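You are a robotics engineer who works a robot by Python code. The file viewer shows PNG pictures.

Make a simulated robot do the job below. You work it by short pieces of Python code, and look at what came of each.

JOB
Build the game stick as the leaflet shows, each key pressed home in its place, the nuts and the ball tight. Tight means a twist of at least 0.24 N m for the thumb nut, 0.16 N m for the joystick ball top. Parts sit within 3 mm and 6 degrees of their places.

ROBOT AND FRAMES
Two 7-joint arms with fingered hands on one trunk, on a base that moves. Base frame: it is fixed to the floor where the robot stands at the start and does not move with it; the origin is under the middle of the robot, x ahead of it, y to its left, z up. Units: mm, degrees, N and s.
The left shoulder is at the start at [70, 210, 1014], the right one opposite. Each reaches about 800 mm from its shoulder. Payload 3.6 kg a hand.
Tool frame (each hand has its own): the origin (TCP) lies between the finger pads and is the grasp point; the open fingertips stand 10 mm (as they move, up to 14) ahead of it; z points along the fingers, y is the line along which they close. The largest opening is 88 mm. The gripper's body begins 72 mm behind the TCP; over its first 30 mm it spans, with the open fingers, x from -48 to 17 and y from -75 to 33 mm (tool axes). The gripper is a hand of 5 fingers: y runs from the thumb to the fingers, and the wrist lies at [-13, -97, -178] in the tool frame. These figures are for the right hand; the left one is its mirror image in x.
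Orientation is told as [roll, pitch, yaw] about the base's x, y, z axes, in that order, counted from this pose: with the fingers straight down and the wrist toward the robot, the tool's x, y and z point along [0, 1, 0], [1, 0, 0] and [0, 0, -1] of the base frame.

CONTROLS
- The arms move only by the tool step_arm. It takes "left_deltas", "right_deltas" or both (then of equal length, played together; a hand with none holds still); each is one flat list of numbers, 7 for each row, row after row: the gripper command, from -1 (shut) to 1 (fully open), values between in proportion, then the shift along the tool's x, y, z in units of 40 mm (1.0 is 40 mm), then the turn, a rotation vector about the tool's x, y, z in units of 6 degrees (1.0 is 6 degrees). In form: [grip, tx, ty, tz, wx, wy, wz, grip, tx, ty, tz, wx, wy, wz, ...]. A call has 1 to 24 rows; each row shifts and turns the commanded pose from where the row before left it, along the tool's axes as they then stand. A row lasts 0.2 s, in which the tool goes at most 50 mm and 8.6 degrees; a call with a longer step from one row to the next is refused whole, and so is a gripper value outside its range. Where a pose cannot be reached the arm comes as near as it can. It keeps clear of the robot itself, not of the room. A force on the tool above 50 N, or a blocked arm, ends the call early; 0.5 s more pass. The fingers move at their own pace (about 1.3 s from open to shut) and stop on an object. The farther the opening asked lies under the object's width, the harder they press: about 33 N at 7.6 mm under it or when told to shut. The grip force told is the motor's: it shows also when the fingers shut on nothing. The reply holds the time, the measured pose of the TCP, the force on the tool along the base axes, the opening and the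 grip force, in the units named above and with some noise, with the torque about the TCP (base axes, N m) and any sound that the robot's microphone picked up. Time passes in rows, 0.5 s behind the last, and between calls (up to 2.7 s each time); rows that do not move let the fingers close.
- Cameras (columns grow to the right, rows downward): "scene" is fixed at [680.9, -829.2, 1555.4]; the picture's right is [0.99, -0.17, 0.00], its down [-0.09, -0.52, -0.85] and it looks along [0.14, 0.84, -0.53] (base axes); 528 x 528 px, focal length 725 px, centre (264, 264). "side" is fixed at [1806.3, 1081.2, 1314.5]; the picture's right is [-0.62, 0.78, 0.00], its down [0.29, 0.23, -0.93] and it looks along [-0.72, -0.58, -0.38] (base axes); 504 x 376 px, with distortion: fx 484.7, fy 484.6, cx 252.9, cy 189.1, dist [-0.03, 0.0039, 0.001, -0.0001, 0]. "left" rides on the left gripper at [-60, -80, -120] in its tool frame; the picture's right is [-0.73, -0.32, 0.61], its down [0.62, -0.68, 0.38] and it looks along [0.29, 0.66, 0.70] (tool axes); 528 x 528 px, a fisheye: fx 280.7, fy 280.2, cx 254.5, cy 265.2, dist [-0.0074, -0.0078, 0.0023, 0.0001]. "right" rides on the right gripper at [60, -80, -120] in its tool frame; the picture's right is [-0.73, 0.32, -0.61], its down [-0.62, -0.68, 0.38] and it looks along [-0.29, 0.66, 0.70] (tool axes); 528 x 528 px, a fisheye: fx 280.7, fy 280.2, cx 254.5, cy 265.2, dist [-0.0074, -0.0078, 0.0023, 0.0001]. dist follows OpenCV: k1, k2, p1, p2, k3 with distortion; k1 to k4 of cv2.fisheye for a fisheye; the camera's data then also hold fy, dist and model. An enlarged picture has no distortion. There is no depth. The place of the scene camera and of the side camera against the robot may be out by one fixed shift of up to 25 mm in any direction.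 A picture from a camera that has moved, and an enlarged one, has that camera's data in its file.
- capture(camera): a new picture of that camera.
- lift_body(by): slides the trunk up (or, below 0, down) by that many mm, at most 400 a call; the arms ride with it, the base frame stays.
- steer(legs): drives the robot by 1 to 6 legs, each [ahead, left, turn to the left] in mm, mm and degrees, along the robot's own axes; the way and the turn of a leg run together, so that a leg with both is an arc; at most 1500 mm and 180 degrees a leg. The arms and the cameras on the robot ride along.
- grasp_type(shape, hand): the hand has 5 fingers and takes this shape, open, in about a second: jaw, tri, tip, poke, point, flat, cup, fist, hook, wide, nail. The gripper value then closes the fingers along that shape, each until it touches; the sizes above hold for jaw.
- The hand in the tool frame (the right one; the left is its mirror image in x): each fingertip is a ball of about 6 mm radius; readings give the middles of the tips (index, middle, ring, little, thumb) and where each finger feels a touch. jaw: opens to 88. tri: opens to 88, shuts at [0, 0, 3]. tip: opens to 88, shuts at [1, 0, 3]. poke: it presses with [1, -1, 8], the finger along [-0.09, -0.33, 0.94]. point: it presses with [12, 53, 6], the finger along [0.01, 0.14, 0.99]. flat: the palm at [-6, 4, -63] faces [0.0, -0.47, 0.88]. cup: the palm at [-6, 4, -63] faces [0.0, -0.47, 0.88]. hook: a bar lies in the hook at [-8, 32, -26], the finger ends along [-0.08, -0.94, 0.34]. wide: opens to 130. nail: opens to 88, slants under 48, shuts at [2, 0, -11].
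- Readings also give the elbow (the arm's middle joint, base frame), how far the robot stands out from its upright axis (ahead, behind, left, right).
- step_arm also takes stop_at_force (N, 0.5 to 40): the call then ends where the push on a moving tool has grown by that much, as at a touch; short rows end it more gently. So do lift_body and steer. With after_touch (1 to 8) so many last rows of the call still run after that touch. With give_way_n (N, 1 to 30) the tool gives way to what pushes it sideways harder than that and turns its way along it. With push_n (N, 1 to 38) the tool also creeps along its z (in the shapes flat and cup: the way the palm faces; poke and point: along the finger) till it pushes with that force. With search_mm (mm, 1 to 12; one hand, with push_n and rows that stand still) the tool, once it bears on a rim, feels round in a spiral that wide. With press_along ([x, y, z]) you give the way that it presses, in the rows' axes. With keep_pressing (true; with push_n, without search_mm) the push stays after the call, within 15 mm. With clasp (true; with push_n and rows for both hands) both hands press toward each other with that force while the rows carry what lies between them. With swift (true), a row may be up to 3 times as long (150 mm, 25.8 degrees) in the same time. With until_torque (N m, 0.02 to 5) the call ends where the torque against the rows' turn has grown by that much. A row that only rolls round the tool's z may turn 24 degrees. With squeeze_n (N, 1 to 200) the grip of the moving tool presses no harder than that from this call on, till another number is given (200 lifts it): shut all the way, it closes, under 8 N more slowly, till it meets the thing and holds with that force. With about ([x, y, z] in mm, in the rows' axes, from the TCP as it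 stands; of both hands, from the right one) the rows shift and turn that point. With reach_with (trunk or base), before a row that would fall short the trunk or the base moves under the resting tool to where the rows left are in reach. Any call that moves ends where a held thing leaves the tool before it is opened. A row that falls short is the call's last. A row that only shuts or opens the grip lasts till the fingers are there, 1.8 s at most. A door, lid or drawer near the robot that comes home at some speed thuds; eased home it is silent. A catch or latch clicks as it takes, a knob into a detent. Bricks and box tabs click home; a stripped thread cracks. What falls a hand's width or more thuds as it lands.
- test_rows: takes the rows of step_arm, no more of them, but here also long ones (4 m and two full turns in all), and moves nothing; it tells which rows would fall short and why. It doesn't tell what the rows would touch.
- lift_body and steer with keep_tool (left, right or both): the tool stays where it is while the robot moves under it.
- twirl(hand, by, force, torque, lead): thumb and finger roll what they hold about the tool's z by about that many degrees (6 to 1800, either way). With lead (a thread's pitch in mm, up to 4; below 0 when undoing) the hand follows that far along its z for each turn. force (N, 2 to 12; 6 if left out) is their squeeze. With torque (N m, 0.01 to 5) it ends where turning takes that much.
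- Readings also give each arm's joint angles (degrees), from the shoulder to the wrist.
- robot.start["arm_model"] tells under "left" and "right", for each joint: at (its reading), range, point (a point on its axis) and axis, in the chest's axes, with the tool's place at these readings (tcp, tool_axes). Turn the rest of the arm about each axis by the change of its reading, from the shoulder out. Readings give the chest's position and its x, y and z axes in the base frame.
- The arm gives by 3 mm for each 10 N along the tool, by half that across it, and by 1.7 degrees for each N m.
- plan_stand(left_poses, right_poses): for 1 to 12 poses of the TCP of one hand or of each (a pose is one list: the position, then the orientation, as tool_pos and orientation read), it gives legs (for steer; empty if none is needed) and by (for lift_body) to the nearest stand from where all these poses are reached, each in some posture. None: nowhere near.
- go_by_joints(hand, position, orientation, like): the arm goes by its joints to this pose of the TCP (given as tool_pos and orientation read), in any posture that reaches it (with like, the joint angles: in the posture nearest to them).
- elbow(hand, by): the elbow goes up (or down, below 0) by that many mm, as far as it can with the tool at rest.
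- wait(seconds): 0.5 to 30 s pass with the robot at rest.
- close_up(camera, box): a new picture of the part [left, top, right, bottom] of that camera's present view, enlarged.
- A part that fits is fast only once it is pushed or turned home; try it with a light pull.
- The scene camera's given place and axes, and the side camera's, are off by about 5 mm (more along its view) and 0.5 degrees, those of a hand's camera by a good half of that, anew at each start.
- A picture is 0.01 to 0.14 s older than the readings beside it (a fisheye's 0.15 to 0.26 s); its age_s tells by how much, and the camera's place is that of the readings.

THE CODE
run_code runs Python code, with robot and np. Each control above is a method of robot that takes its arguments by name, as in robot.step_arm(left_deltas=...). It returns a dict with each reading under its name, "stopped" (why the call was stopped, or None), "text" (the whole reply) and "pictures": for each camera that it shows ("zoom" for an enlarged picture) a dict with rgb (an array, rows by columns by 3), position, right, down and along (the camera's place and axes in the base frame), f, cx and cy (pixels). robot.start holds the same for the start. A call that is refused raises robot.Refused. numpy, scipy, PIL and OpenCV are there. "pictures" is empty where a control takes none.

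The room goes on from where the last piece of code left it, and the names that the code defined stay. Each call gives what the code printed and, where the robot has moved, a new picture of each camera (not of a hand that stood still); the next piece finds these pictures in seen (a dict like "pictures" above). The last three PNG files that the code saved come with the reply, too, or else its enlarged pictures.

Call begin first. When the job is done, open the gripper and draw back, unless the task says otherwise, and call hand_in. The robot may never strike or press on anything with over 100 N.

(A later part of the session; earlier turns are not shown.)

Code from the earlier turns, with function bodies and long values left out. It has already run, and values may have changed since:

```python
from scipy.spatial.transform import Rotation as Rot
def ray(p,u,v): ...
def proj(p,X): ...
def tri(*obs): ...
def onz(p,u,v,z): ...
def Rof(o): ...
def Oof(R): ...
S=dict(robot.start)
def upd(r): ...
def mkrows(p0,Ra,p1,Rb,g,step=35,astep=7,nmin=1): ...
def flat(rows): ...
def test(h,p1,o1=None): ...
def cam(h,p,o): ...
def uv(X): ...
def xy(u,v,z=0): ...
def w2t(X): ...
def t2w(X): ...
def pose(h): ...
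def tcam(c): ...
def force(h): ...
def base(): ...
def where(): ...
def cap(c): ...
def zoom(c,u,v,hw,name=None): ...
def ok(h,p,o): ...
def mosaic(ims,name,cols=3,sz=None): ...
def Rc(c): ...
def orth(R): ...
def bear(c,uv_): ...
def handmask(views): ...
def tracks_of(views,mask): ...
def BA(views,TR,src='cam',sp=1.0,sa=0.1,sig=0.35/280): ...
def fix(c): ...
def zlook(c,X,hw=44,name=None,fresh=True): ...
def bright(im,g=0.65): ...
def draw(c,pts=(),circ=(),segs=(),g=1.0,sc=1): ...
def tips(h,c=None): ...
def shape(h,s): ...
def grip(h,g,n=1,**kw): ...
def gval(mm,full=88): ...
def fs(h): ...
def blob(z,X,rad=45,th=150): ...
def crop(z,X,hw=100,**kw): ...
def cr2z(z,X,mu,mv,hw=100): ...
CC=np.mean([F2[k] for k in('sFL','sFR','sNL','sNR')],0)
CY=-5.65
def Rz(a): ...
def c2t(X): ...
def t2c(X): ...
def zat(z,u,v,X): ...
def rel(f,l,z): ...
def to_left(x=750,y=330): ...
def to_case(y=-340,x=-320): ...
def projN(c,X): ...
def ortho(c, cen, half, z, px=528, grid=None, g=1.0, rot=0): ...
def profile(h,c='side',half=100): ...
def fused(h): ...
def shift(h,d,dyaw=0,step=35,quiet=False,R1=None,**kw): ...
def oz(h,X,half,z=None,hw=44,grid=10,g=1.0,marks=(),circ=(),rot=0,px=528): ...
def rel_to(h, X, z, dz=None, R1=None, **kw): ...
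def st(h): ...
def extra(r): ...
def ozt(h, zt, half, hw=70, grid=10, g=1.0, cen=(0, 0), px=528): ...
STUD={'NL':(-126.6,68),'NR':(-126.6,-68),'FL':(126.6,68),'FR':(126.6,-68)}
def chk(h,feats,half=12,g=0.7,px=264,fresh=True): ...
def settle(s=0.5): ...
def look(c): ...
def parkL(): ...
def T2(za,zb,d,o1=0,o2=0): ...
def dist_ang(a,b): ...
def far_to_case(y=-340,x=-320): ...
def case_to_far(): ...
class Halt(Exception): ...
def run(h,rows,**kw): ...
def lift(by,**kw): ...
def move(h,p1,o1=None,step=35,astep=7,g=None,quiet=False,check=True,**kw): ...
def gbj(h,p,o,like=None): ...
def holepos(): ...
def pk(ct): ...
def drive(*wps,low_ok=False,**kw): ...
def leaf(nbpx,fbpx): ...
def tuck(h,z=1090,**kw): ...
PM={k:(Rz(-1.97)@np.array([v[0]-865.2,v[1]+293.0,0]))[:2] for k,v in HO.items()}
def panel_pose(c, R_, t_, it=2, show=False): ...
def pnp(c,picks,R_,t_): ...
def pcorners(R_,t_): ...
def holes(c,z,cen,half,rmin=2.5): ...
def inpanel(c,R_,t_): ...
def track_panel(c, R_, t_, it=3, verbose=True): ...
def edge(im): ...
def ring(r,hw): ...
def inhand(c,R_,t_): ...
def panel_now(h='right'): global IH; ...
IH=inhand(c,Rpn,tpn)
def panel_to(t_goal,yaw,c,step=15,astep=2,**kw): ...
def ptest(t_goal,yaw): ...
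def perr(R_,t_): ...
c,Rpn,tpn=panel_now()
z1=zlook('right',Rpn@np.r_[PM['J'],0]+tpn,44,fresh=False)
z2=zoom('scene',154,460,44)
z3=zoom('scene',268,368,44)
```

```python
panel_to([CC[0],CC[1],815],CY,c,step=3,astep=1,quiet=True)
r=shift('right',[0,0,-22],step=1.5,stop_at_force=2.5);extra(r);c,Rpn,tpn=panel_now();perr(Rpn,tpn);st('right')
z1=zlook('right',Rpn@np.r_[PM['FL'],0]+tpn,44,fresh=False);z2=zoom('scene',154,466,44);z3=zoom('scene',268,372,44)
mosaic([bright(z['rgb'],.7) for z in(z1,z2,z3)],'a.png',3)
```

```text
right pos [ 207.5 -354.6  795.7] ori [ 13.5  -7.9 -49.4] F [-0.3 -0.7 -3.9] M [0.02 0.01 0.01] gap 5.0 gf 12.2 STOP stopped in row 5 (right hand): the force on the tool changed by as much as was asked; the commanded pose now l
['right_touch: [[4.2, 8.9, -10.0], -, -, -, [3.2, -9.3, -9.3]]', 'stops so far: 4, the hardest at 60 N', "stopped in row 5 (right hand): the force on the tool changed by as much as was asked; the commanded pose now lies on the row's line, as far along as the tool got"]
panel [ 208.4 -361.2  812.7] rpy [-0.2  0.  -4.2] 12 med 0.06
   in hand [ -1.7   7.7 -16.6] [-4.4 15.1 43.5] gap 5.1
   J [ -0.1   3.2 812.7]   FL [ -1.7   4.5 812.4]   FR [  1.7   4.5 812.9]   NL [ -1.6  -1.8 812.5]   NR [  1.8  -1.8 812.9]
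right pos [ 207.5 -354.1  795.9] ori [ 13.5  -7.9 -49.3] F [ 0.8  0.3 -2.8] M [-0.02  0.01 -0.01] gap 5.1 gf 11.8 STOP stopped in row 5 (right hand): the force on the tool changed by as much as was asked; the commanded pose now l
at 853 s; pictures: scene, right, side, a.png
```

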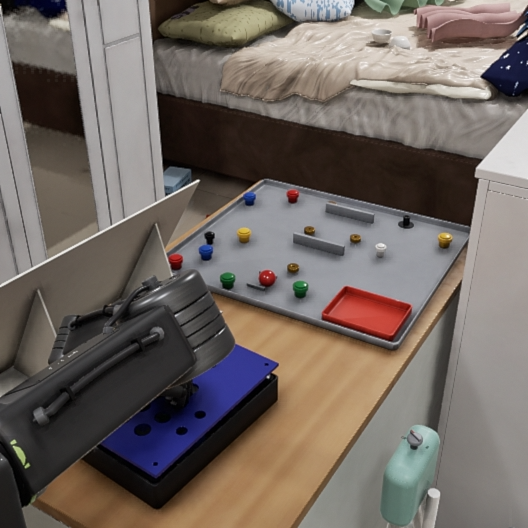

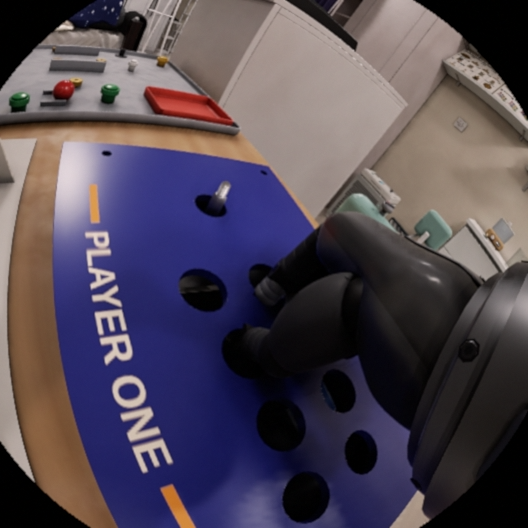

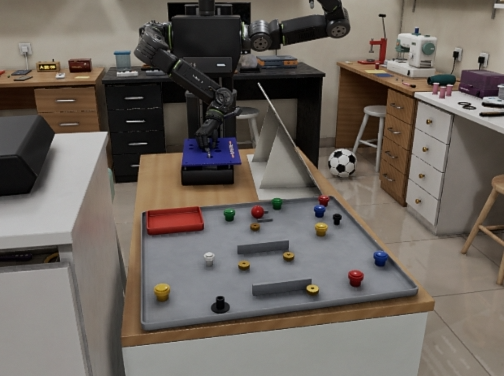

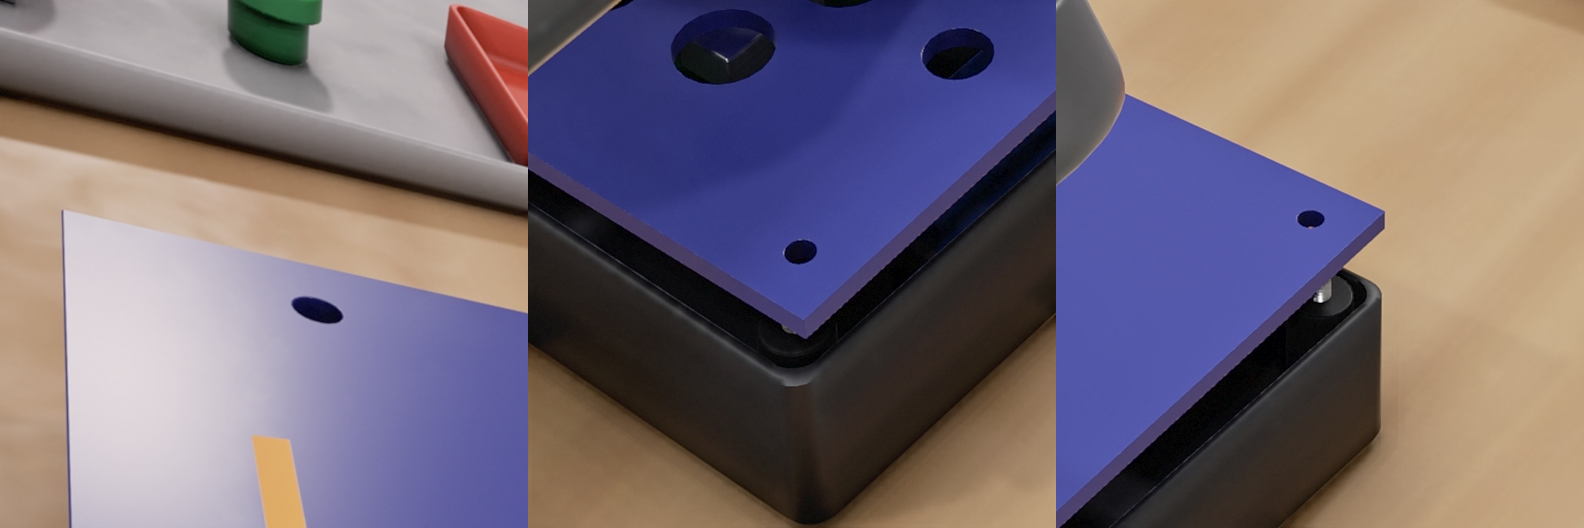

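```python
def pcorr(R_,t_):
    yaw=Rot.from_matrix(R_).as_euler('xyz',degrees=True)[2];return CC[:2]-t_[:2],CY-yaw
def pstep(dxy,dyaw,dz,**kw):
    p,R=pose('right');ctr=p+R@IH[1];p1=ctr+np.r_[dxy,dz]+Rz(dyaw)@(p-ctr)
    return move('right',p1,Rz(dyaw)@R,step=1.5,astep=0.5,quiet=True,check=False,**kw)
for i in range(5):
    dxy,dy=pcorr(Rpn,tpn)
    if np.linalg.norm(dxy)+abs(dy)*2.5<1.2: break
    pstep(dxy*0.85,dy*0.9,0);c,Rpn,tpn=panel_now();perr(Rpn,tpn);print('F',force('right'))
z1=zlook('right',Rpn@np.r_[PM['FL'],0]+tpn,44,fresh=False);z2=zoom('scene',154,466,44);z3=zoom('scene',268,372,44)
mosaic([bright(z['rgb'],.7) for z in(z1,z2,z3)],'a.png',3)
```

```text
panel [ 207.3 -363.   812.6] rpy [-0.1  0.  -4.2] 12 med 0.05
   in hand [ -1.5   7.6 -16.8] [-3.6 15.1 45.2] gap 5.1
   J [ -1.    1.4 812.6]   FL [ -2.6   2.7 812.4]   FR [  0.8   2.7 812.6]   NL [ -2.5  -3.7 812.6]   NR [  0.9  -3.6 812.8]
F [-0.18 -0.56 -1.8 ]
panel [ 211.8 -359.8  813.9] rpy [ 2.1  1.3 -7.7] 12 med 0.07
   in hand [  2.9   6.5 -17. ] [-2.  16.5 42.9] gap 6.7
   J [  3.4   0.4 812.4]   FL [  5.7  -1.5 813.7]   FR [  0.7  -1.3 808.6]   NL [  5.9   7.5 819.3]   NR [  1.    7.7 814.1]
F [ 0.54  0.6  -1.6 ]
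panel [ 206.6 -365.2  812.2] rpy [ 2.9  3.3 -5.4] 12 med 0.09
   in hand [ -0.9   7.3 -17. ] [-1.1 18.3 43.1] gap 6.4
   J [ -1.5  -2.5 808.1]   FL [ -1.6  -2.4 808.4]   FR [ -1.5  -2.2 801.5]   NL [ -1.2  -3.3 822.8]   NR [ -1.1  -3.1 815.9]
F [ 2.03  1.78 -2.5 ]
panel [ 206.8 -362.9  812. ] rpy [ 2.4  3.2 -5.7] 12 med 0.08
   in hand [ -1.3   7.5 -16.9] [-1.9 18.4 42.9] gap 6.0
   J [ -1.5  -0.6 808.1]   FL [ -1.4  -0.7 807.9]   FR [ -1.8  -0.5 802.1]   NL [ -1.   -0.4 821.9]   NR [ -1.4  -0.3 816.1]
F [-0.39 -0.47 -2.9 ]
panel [ 208.4 -362.5  812.3] rpy [ 2.2  3.6 -6. ] 12 med 0.04
   in hand [ -1.4   7.5 -16.9] [-2.2 18.8 42.6] gap 5.9
   J [  0.1  -0.3 807.9]   FL [  0.5  -0.6 807.1]   FR [ -0.6  -0.5 801.9]   NL [  1.    0.8 822.8]   NR [ -0.1   1.  817.6]
F [-0.81 -0.44 -2.8 ]
at 860 s; pictures: scene, side, a.png
```

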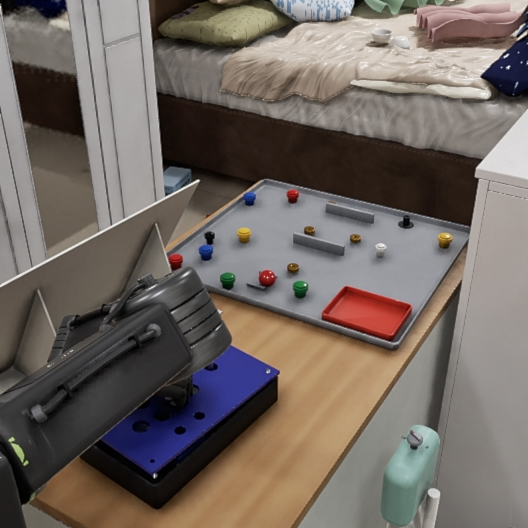

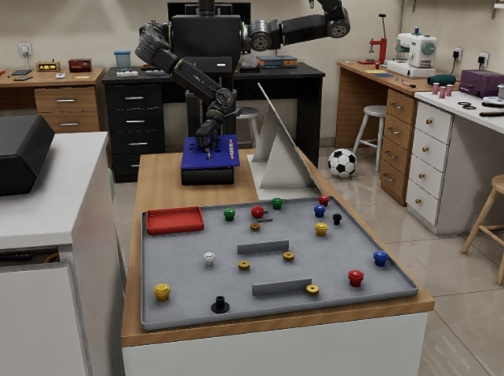

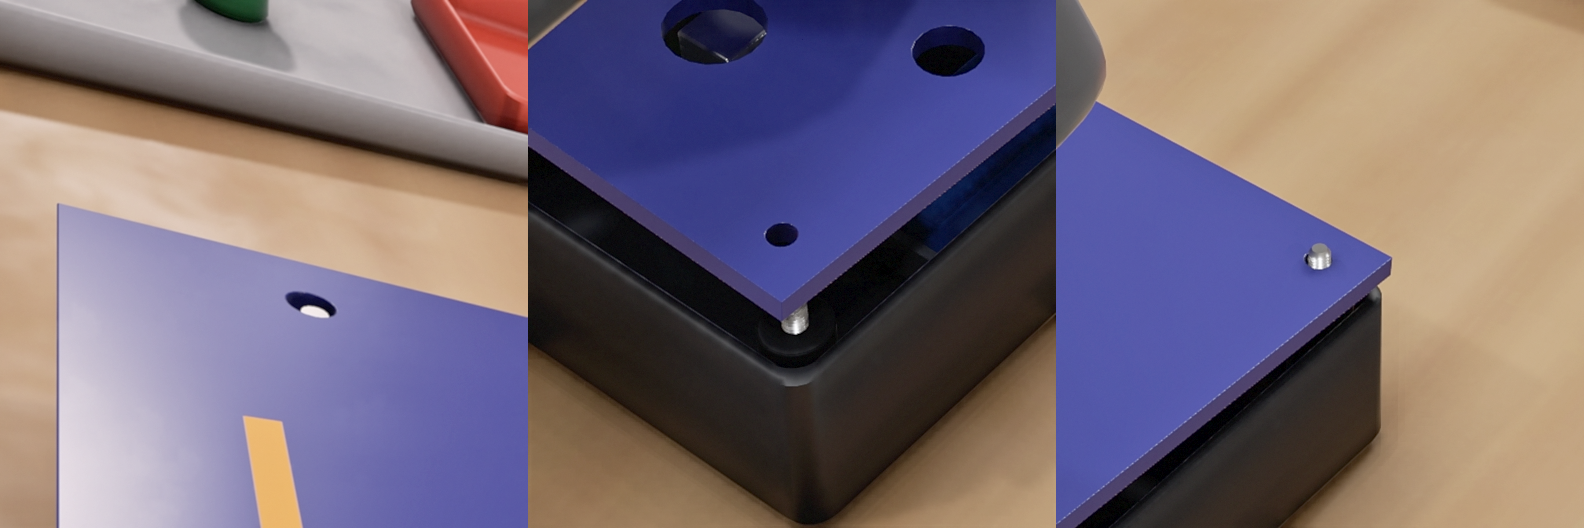

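```python
for i in range(7):
    r=pstep([0,0],0,-2.5);c,Rpn,tpn=panel_now();perr(Rpn,tpn);F=force('right');print('F',F)
    if F[2]>1.5 or tpn[2]<797.5: break
z1=zlook('right',Rpn@np.r_[PM['FL'],0]+tpn,44,fresh=False);z2=zoom('scene',154,466,44);z3=zoom('scene',268,372,44)
mosaic([bright(z['rgb'],.7) for z in(z1,z2,z3)],'a.png',3)
```

```text
panel [ 208.1 -361.7  809.7] rpy [ 2.3  2.5 -6.1] 12 med 0.04
   in hand [ -1.6   7.4 -16.9] [-2.1 17.8 42.6] gap 5.9
   J [ -0.2   0.4 806.6]   FL [  0.3  -0.  806.8]   FR [ -0.9   0.1 801.4]   NL [  0.6   1.8 818. ]   NR [ -0.6   1.9 812.5]
F [-1.48 -0.89 -3.6 ]
panel [ 208.  -361.7  808.2] rpy [ 1.1  2.7 -6. ] 12 med 0.05
   in hand [ -1.5   7.4 -17.3] [-3.3 18.  42.6] gap 5.9
   J [ -0.4   0.4 804.8]   FL [  0.    0.1 803.5]   FR [ -1.    0.1 801. ]   NL [  0.3   1.7 815.4]   NR [ -0.7   1.7 812.9]
F [-1.82 -0.8  -1.3 ]
panel [ 207.8 -362.6  804.6] rpy [ 1.   3.2 -5.8] 12 med 0.06
   in hand [ -1.6   7.5 -17.4] [-3.2 18.4 42.8] gap 6.1
   J [ -0.5  -0.2 800.5]   FL [ -0.4  -0.4 798.8]   FR [ -0.9  -0.4 796.4]   NL [  0.    0.3 812.8]   NR [ -0.5   0.3 810.3]
F [-0.4  -0.75 -3.4 ]
panel [ 208.2 -362.2  802.7] rpy [ 0.4  2.5 -5.8] 12 med 0.07
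   in hand [ -1.6   7.5 -17.6] [-3.9 17.9 42.9] gap 6.1
   J [ -0.1   0.2 799.4]   FL [ -0.    0.1 797.5]   FR [ -0.4   0.1 796.6]   NL [  0.2   0.7 808.8]   NR [ -0.1   0.7 807.8]
F [-1.19 -0.91 -2.2 ]
panel [ 208.5 -362.5  802.1] rpy [-0.1  2.1 -5.8] 12 med 0.06
   in hand [ -1.6   7.4 -17.8] [-4.4 17.4 42.9] gap 6.1
   J [  0.2  -0.1 799.4]   FL [  0.4  -0.2 797.4]   FR [  0.   -0.2 797.7]   NL [  0.5   0.4 806.5]   NR [  0.2   0.4 806.8]
F [-0.69 -1.8  -1.9 ]
panel [ 207.9 -362.6  797.9] rpy [ 0.7  0.2 -5.7] 12 med 0.06
   in hand [ -1.6   7.3 -17.7] [-3.6 15.6 43.1] gap 6.1
   J [ -0.2  -0.1 797.7]   FL [ -0.1  -0.2 798.2]   FR [ -0.4  -0.2 796.7]   NL [ -0.1   0.2 799.2]   NR [ -0.4   0.2 797.6]
F [ 0.7  -0.19 -1.8 ]
panel [ 207.6 -362.8  796.3] rpy [ 0.1  0.1 -5.6] 12 med 0.05
   in hand [ -1.5   7.4 -18.2] [-4.1 15.5 43.3] gap 6.1
   J [ -0.6  -0.1 796.1]   FL [ -0.7  -0.1 796. ]   FR [ -0.5  -0.1 795.9]   NL [ -0.7  -0.4 796.6]   NR [ -0.5  -0.4 796.5]
F [-0.08 -0.07  1.1 ]
at 869 s; pictures: scene, right, side, a.png
```

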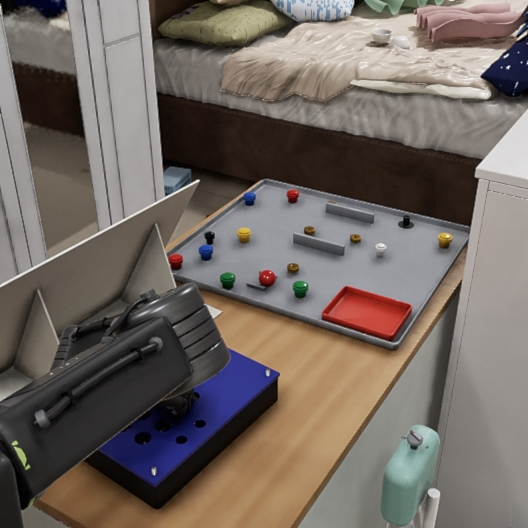

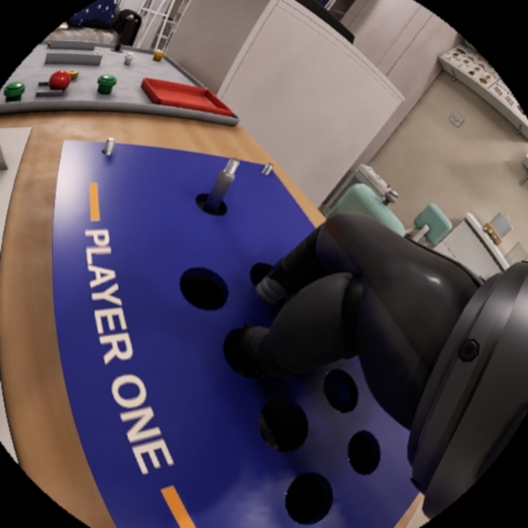

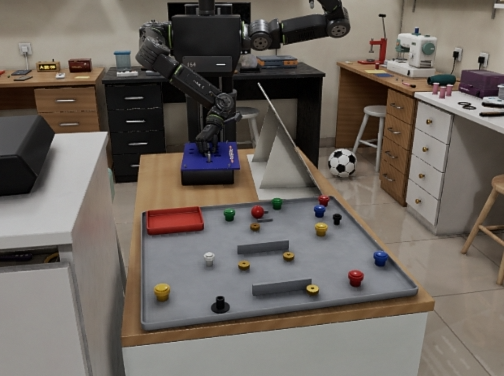

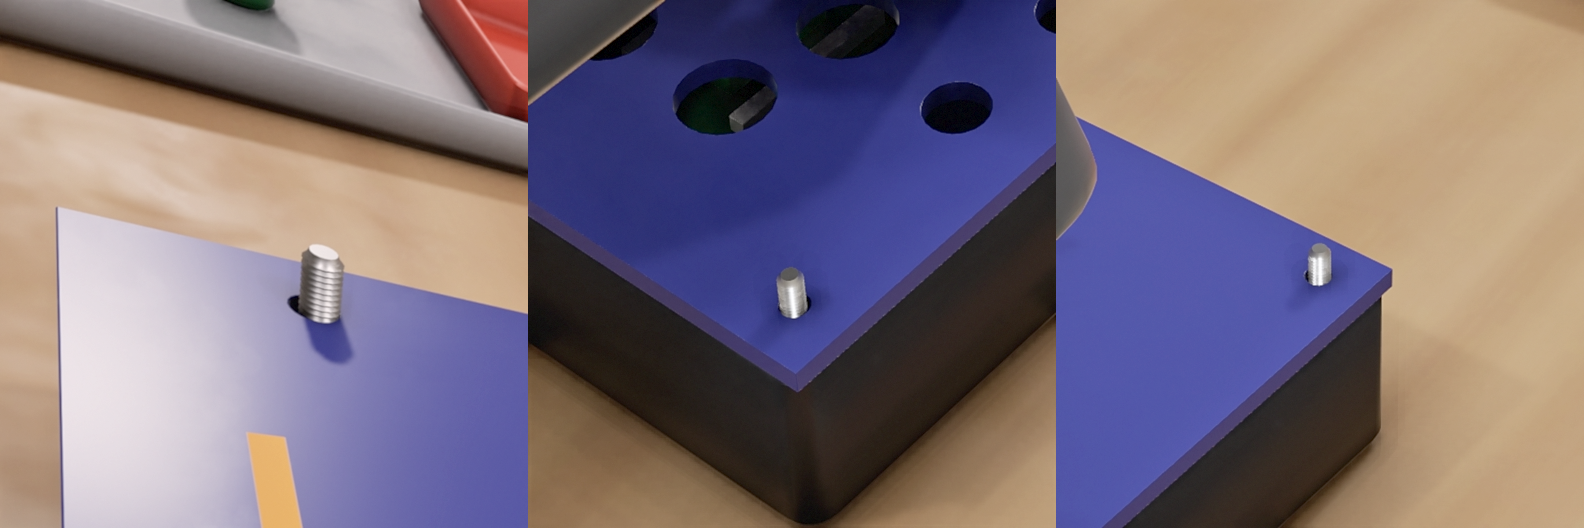

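```python
p,R=c['tool'];print([(k,(R.T@(Rpn@np.r_[PM[k],-3]+tpn-p)).round(1)) for k in('F2','B1')],'normal in tool',R.T@[0,0,1])
r=grip('right',gval(22));settle();fs('right');extra(r);st('right')
r=shift('right',-R[:,2]*6,step=2,stop_at_force=2.5);settle();fs('right');extra(r)
c,Rpn,tpn=panel_now();p,R=c['tool'];print([(k,(R.T@(Rpn@np.r_[PM[k],-3]+tpn-p)).round(1)) for k in('F2','B1')])
z=zlook('right',p,55,fresh=False);mosaic([bright(z['rgb'],.6)],'a.png',1)
```

```text
[('F2', array([  1.9, -23.9, -19. ])), ('B1', array([  2.1,  23. , -11.9]))] normal in tool [ 0.23  0.14 -0.96]
tip gap 22.7 gf 0.0 [[1.3, 17.3, 2.9], [-6.7, -3.4, -40.3], [-20.7, -6.2, -46.9], [-30.7, -6.8, -52.3], [-0.3, -18.3, 3.1]]
['left_mean force: [-0.07, 0.11, -0.02]', 'right_mean force: [0.33, 0.19, 1.03]', 'right_touch: [-, [-9.5, 0.6, -21.5], -, -, [-5.1, -32.9, -24.9]]', 'stops so far: 4, the hardest at 60 N']
right pos [ 208.4 -354.8  779. ] ori [ 13.6  -8.1 -50.4] F [1.3 0.6 2.3] M [-0.06  0.02 -0.03] gap 22.7 gf 0.0 
right pos [ 207.4 -355.1  783.4] ori [ 13.7  -8.  -50.4] F [ 0.1  0.1 -0.3] M [-0.03  0.   -0.01] gap 23.7 gf 0.1 
tip gap 23.2 gf 0.1 [[1.3, 17.3, 2.9], [-6.7, -3.0, -39.0], [-20.7, -6.2, -46.9], [-30.7, -6.8, -52.3], [-0.1, -17.2, 2.2]]
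['stops so far: 4, the hardest at 60 N']
panel [ 207.4 -362.6  796.3] rpy [ 0.   0.1 -5.5] 12 med 0.06
   in hand [ -1.8   7.1 -13.2] [-4.2 15.4 43.3] gap 23.2
[('F2', array([  1.6, -24.2, -13.8])), ('B1', array([ 1.8, 22.7, -6.9]))]
at 873 s; pictures: scene, right, side, a.png
```

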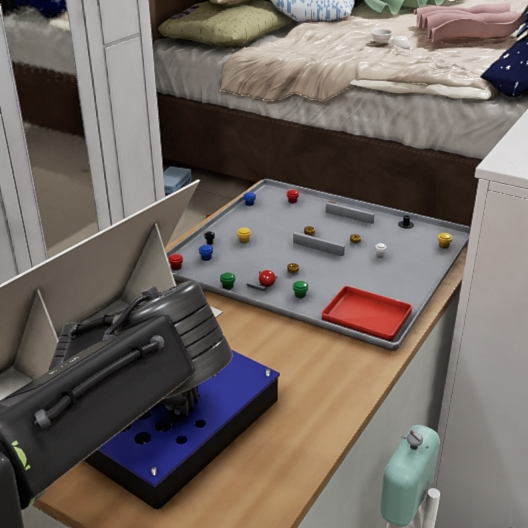

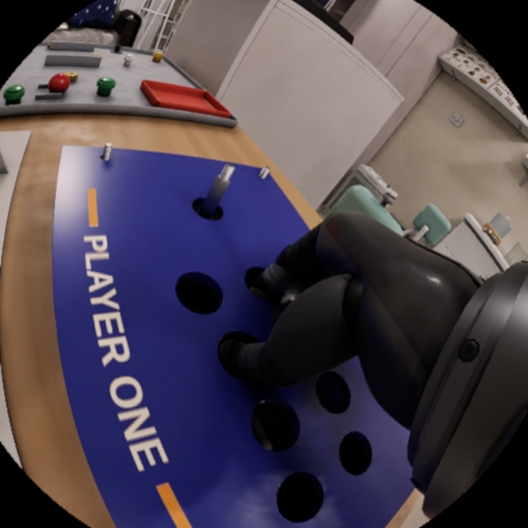

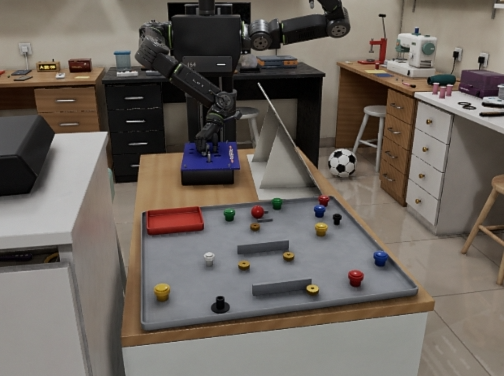

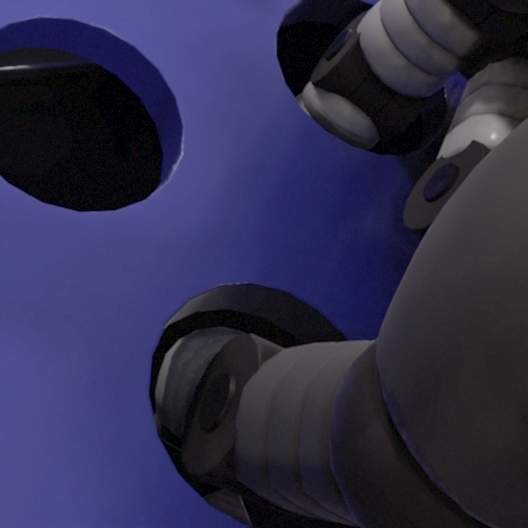

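```python
shift('right',-R[:,2]*3+R[:,1]*-0.7+R[:,0]*1.5,quiet=True)
r=grip('right',gval(30));settle();extra(r)
r=shift('right',-R[:,2]*25,step=2.5,stop_at_force=2.5)
if r['stopped']: raise Halt('snag')
shift('right',[0,-20,50],step=15)
move('right',[250,-450,900],[0,0,20],g=1.0)
c=look('right');Rpn,tpn=track_panel(c,Rz(CY),np.array([*CC[:2],796.3]));perr(Rpn,tpn)
mosaic([ortho(c,CC,160,796.3,rot=CY,px=640)],'a.png',1)
```

```text
['left_mean force: [-0.05, 0.07, -0.01]', 'right_mean force: [0.78, 0.44, 0.09]', 'right_touch: [-, -, -, -, [-4.7, -34.4, -15.9]]', 'stops so far: 4, the hardest at 60 N']
right pos [ 200.5 -354.8  809.8] ori [ 13.7  -8.  -50.4] F [-0.1  0.4  1. ] M [0.   0.06 0.03] gap 31.5 gf 0.0 
right pos [ 200.4 -375.3  860.7] ori [ 13.7  -8.  -50.4] F [ 0.8 -0.2 -1. ] M [-0.   -0.01 -0.03] gap 31.6 gf 0.1 
right pos [ 250.7 -448.2  900.5] ori [-0.   0.2 19.8] F [ 0.1 -0.2  0.3] M [ 0.02 -0.01 -0.01] gap 83.0 gf 0.0 
panel [ 207.  -361.1  797.1] rpy [ 0.   0.1 -5.8] 8 med 0.11
   J [ -1.4   1.1 796.9]   FL [ -1.2   1.  796.8]   FR [ -1.6   1.  796.8]   NL [ -1.2   1.7 797.4]   NR [ -1.6   1.7 797.3]
at 882 s; pictures: scene, right, side, a.png
```

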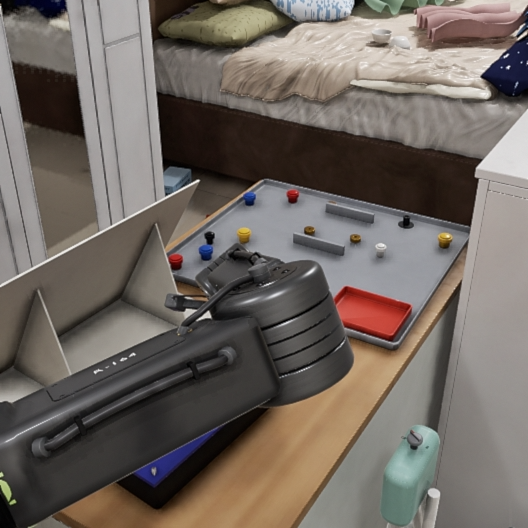

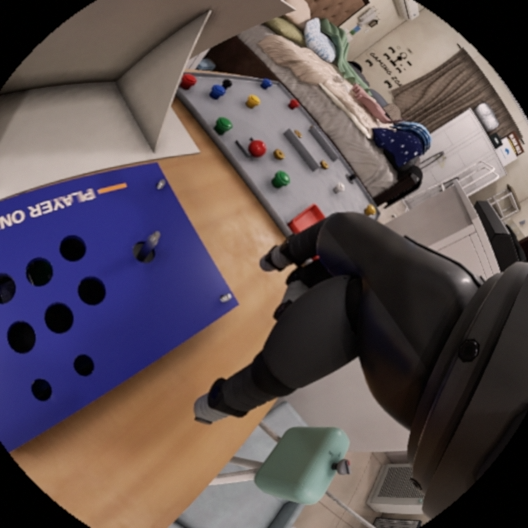

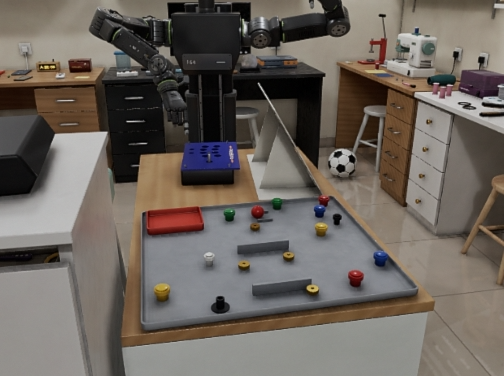

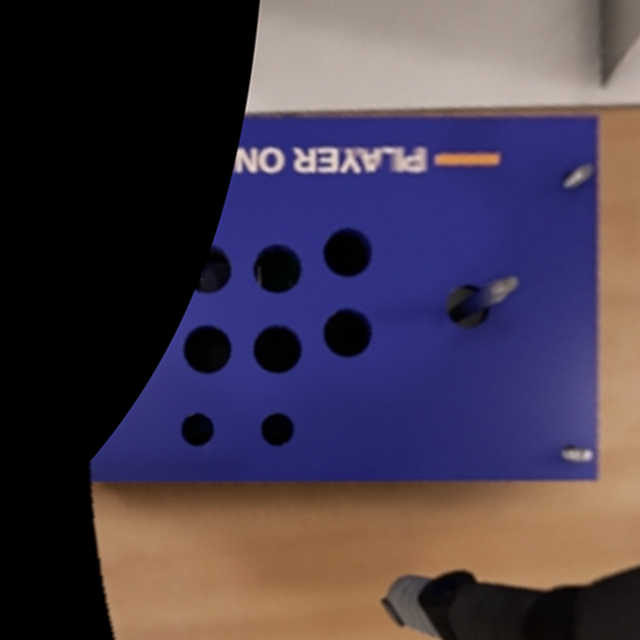

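```python
def to_left(x=900,y=320):
    b,a=base();drive(('m',-460,b[1]),('t',-90),('m',-460,400),('m',x-150,400));drive(('t',-90),('m',x,y))
def to_case(y=-340,x=-320,hd=0):
    b,a=base();drive(('m',b[0]-100,400),('m',-460,400));drive(('m',-460,y),('t',hd));drive(('t',hd),('m',x,y))
tuck('right');to_left(900,320)
move('right',[800,-330,930],[0,0,-90]);TV1=look('right')
move('right',[640,-300,930],[0,0,-100]);TV2=look('right')
mosaic([ortho(TV1,(850,-290),170,755,grid=20,px=680),ortho(TV2,(690,-230),170,755,grid=20,px=680)],'a.png',2)
```

```text
right pos [ 101.1 -557.6 1086.3] ori [-0.2 -0.3 -8. ] F [0.  0.1 0. ] M [-0.   -0.01  0.01] gap 83.0 gf 0.1 
base [752. 387.] heading -90.0 chest z 1147.4 stop None
base [891. 315.] heading -90.1 chest z 1147.3 stop None
right pos [ 799.6 -328.9  930.4] ori [  0.4  -0.1 -90. ] F [-0.7 -0.2  0.3] M [-0.02 -0.01 -0.02] gap 82.9 gf 0.1 
right pos [ 639.3 -300.6  930.2] ori [  -0.1   -0.2 -100. ] F [ 0.4 -0.3  1.2] M [-0.    0.06 -0.02] gap 82.9 gf 0.0
at 907 s; pictures: scene, right, left, side, a.png
```

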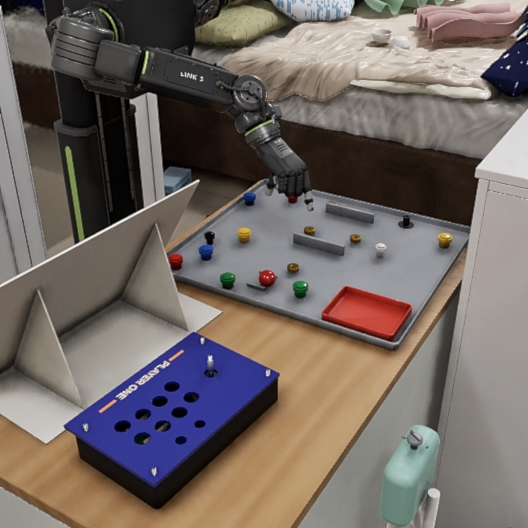

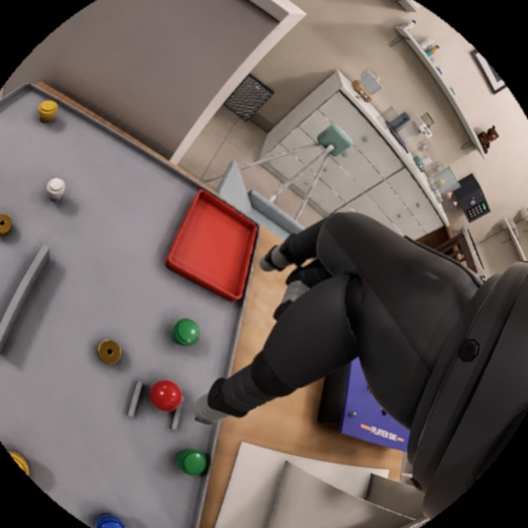

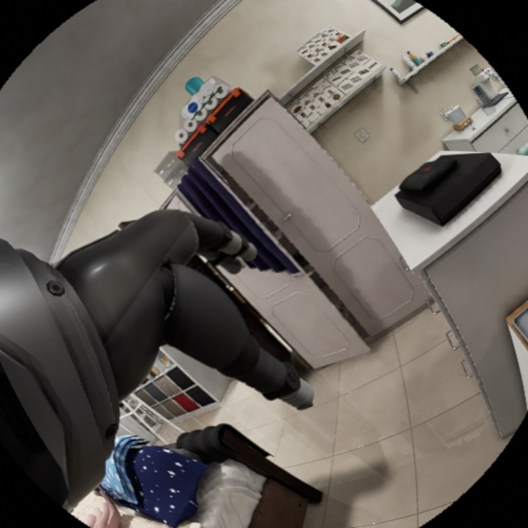

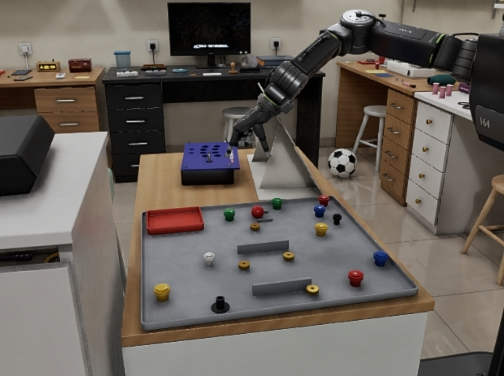

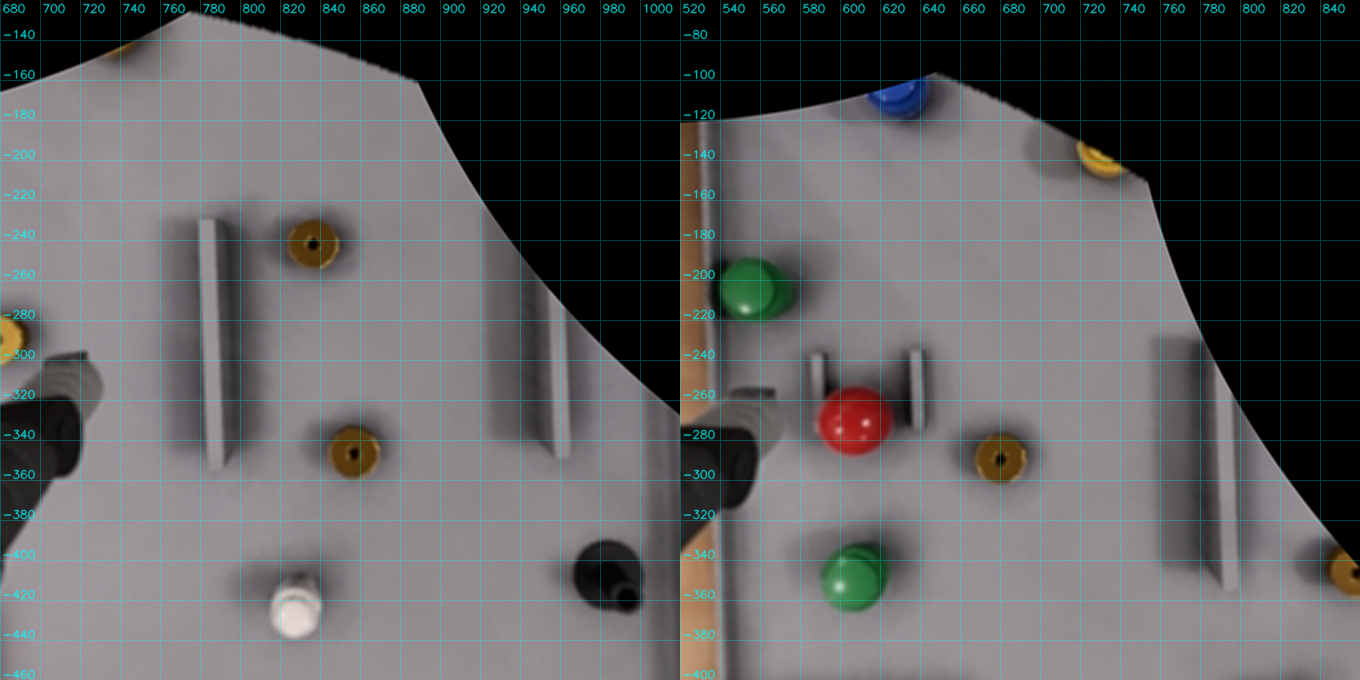

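```python
N1=np.array([680,-289.5,755.])
move('right',[N1[0],N1[1],860],[0,0,-90],g=gval(38));move('right',[N1[0],N1[1],780],[0,0,-90],step=20)
z,im=oz('right',N1,22,hw=44,grid=5,marks=[N1]);print(z['tool'][0]);fs('right')
mosaic([z,im],'a.png',2)
```

```text
right pos [ 680.  -288.   863.5] ori [ -0.   -0.2 -89.8] F [-0.4  0.5 -0.4] M [-0.03  0.    0.  ] gap 37.5 gf 0.1 
right pos [ 678.5 -291.3  778.3] ori [  0.    0.2 -90.3] F [0.4 0.2 0.2] M [-0.01  0.03 -0.02] gap 38.8 gf 0.1 
[ 678.98 -290.97  777.67]
tip gap 38.8 gf 0.0 [[-0.2, 24.8, 3.4], [-6.7, -3.0, -39.5], [-20.7, -6.0, -46.5], [-32.2, -5.9, -50.8], [-0.1, -26.6, 2.3]]
at 910 s; pictures: scene, right, side, a.png
```

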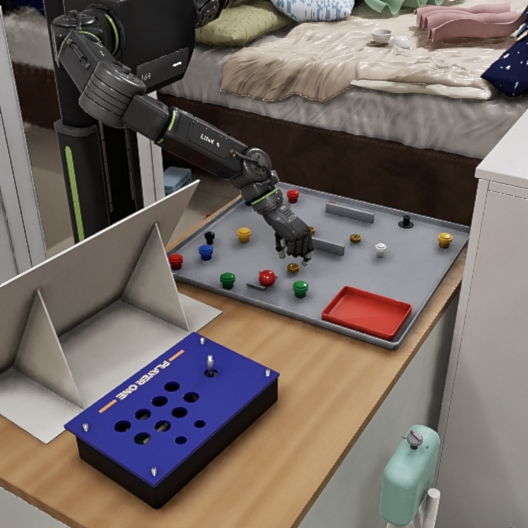

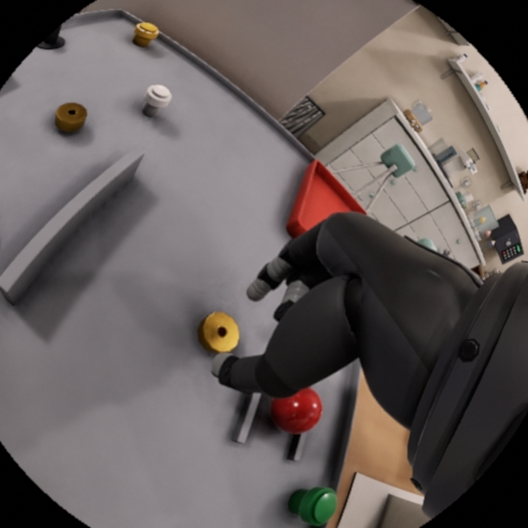

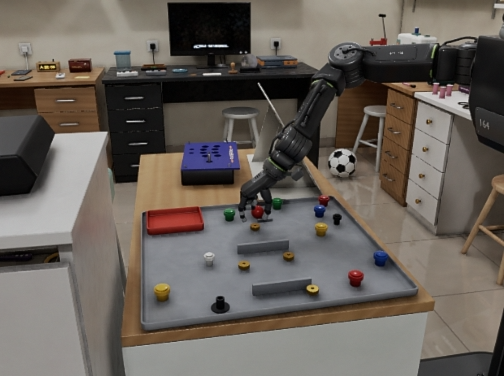

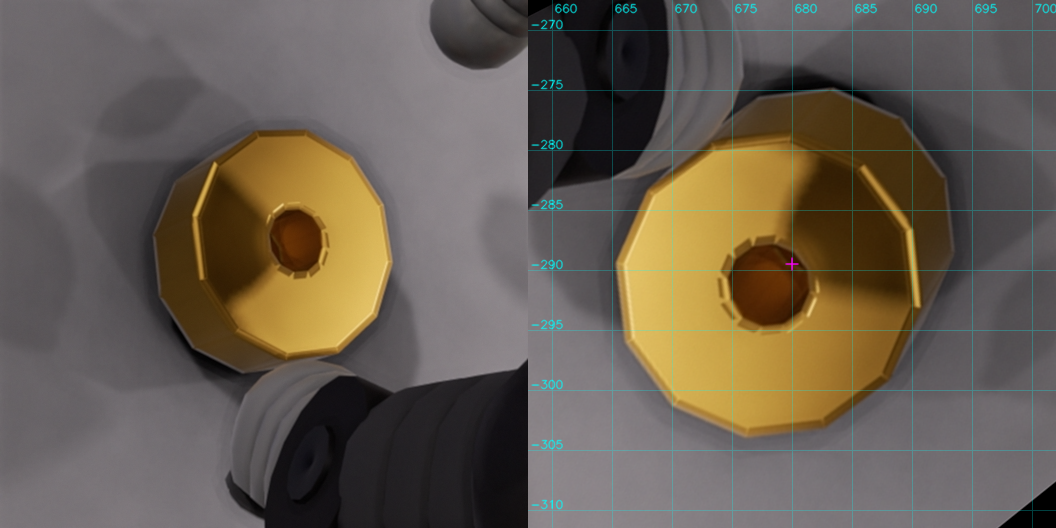

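```python
rel_to('right',[678.2,-291,768],z,R1=[0,0,-83],step=10)
r=shift('right',[0,0,-18],step=2,stop_at_force=2.5);print(fused('right')[0]);st('right')
r=grip('right',-1,squeeze_n=6);settle();fs('right');extra(r);st('right')
r=shift('right',[0,0,10],step=5)
ims=[ozt('right',0.5,20,hw=44,grid=5,px=400)[1]];fs('right')
for k in range(2):
    rows=[]
    for j in range(4): rows+= [[-1,0.4,0,0,0,0,0]]*3+[[-1,-0.4,0,0,0,0,0]]*3
    run('right',rows);run('right',rows)
    ims.append(ozt('right',0.5,20,hw=44,grid=5,px=400)[1]);fs('right')
mosaic(ims,'a.png',3)
```

```text
right pos [ 678.  -291.6  767.1] ori [  0.3  -0.2 -83.2] F [1.  0.2 0.1] M [-0.01 -0.01 -0.03] gap 38.8 gf 0.0 
right pos [ 678.9 -289.7  755.8] ori [  0.3  -0.2 -83.2] F [ 0.8 -0.3  0.3] M [ 0.03 -0.    0.03] gap 37.7 gf 0.0 STOP stopped in row 8 (right hand): the force on the tool changed by as much as was asked; the commanded pose now l
[ 680.07 -290.64  755.48]
right pos [ 678.9 -289.7  755.7] ori [  0.3  -0.2 -83.2] F [-0.5 -0.4 -0.8] M [-0.01 -0.01  0.  ] gap 38.0 gf 0.1 STOP stopped in row 8 (right hand): the force on the tool changed by as much as was asked; the commanded pose now l
tip gap 17.9 gf 6.1 [[-0.3, 14.2, 3.6], [-6.4, -2.9, -47.5], [-20.9, -5.5, -54.8], [-31.0, -6.1, -57.5], [-0.5, -19.6, 2.5]]
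['left_mean force: [-0.13, 0.12, 0.18]', 'right_mean force: [-0.06, -0.07, 0.38]', 'right_touch: [[0.5, 11.3, 5.6], -, -, -, [0.0, -13.9, 2.6]]', 'stops so far: 4, the hardest at 60 N']
right pos [ 678.9 -289.7  756.1] ori [  0.3  -0.2 -83.2] F [0.4 1.  0.9] M [-0.03 -0.01  0.  ] gap 17.9 gf 6.1 
right pos [ 680.1 -291.6  765.3] ori [  0.3  -0.2 -83.2] F [0.4 0.5 0.4] M [-0.01  0.01 -0.02] gap 17.8 gf 5.8 
tip gap 17.8 gf 6.1 [[-0.3, 14.2, 3.6], [-7.0, -2.0, -49.8], [-21.1, -4.1, -55.7], [-31.9, -4.4, -58.9], [-0.5, -19.6, 2.5]]
tip gap 17.5 gf 6.2 [[-0.3, 14.2, 3.6], [-7.0, -2.0, -49.8], [-21.1, -4.1, -55.7], [-31.9, -4.4, -58.9], [0.9, -17.9, 1.9]]
tip gap 18.1 gf 5.5 [[0.5, 14.2, 3.0], [-7.0, -2.0, -49.8], [-21.1, -4.1, -55.7], [-31.9, -4.4, -58.9], [0.9, -18.1, 2.4]]
at 940 s; pictures: scene, right, side, a.png
```

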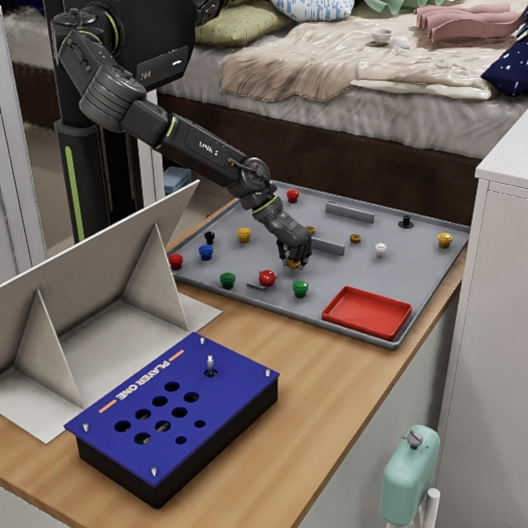

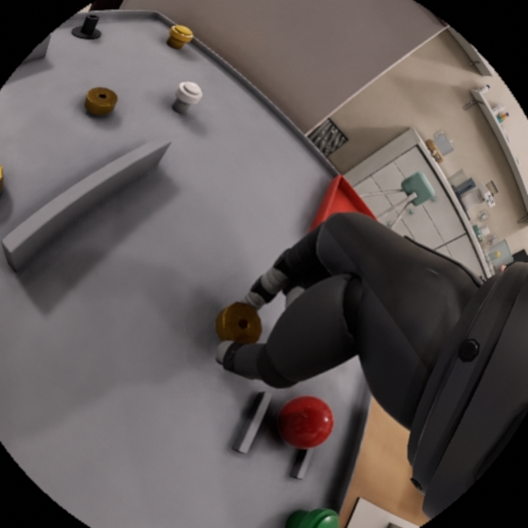

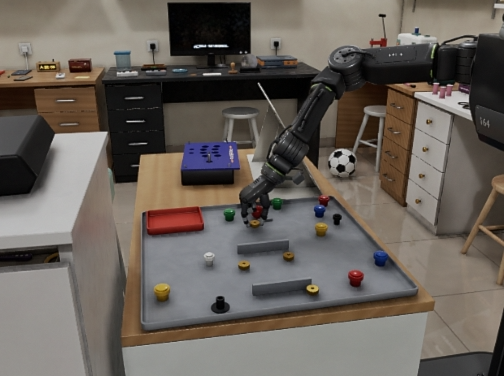

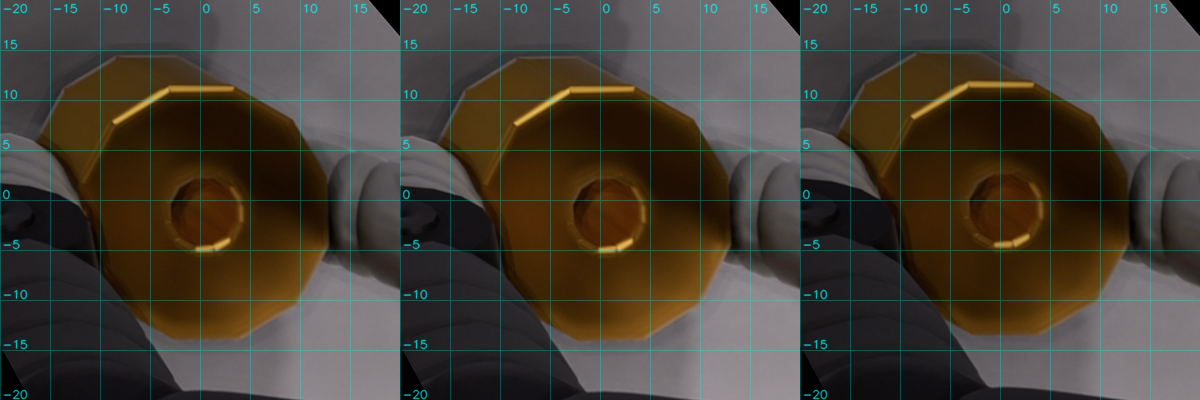

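```python
def held(h='right',gmin=5):
    if S[h+'_finger_gap']<gmin: raise Halt('nothing held?')
move('right',[690,-250,900]);tuck('right');held()
to_case();held()
def stud(k,z=806): return c2t([*STUD[k],z])
T_=stud('NR');move('right',[T_[0]+20,T_[1]-20,900],[0,0,30]);move('right',[T_[0],T_[1],835],[0,0,30],step=20)
z,im=ozt('right',-1,20,hw=44,grid=5,px=400);fs('right')
zz,ims=chk('right',[(T_,[2.2])],px=400)
c=look('right');Rpn,tpn=track_panel(c,Rz(CY),np.array([*CC[:2],796.3]))
print(zz['tool'][1].T@(T_-zz['tool'][0]))
mosaic([im]+ims,'a.png',2)
```

```text
right pos [ 690.1 -247.9  899.8] ori [  0.2  -0.1 -83.1] F [ 0.4  0.1 -0.1] M [0.03 0.01 0.01] gap 18.1 gf 6.1 
right pos [ 699.6 -156.8 1089.7] ori [  0.   0. -90.] F [ 0.  -0.4 -0.7] M [ 0.01 -0.02  0.03] gap 18.0 gf 6.1 
base [-434.  385.] heading -88.9 chest z 1145.2 stop None
base [-457. -330.] heading 0.2 chest z 1145.6 stop None
base [-324. -343.] heading -0.4 chest z 1145.0 stop None
right pos [  95.7 -437.6  899.1] ori [ 0.1 -0.1 29.8] F [-0.  -0.3 -0.3] M [0.01 0.02 0.01] gap 20.1 gf 6.8 
right pos [  76.  -416.6  834.7] ori [ 0.   0.  30.5] F [ 0.7  0.6 -0.2] M [-0.02 -0.04  0.  ] gap 20.1 gf 6.0 
tip gap 20.1 gf 6.0 [[0.5, 14.2, 3.0], [-7.0, -2.0, -49.8], [-21.1, -4.1, -55.7], [-31.9, -4.4, -58.9], [0.0, -17.2, 2.5]]
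panel [ 208.4 -361.5  794.6] rpy [ 0.7 -0.2 -5.3] 10 med 0.09
[-0.63 -0.51 28.41]
at 966 s; pictures: scene, right, left, side, a.png
```

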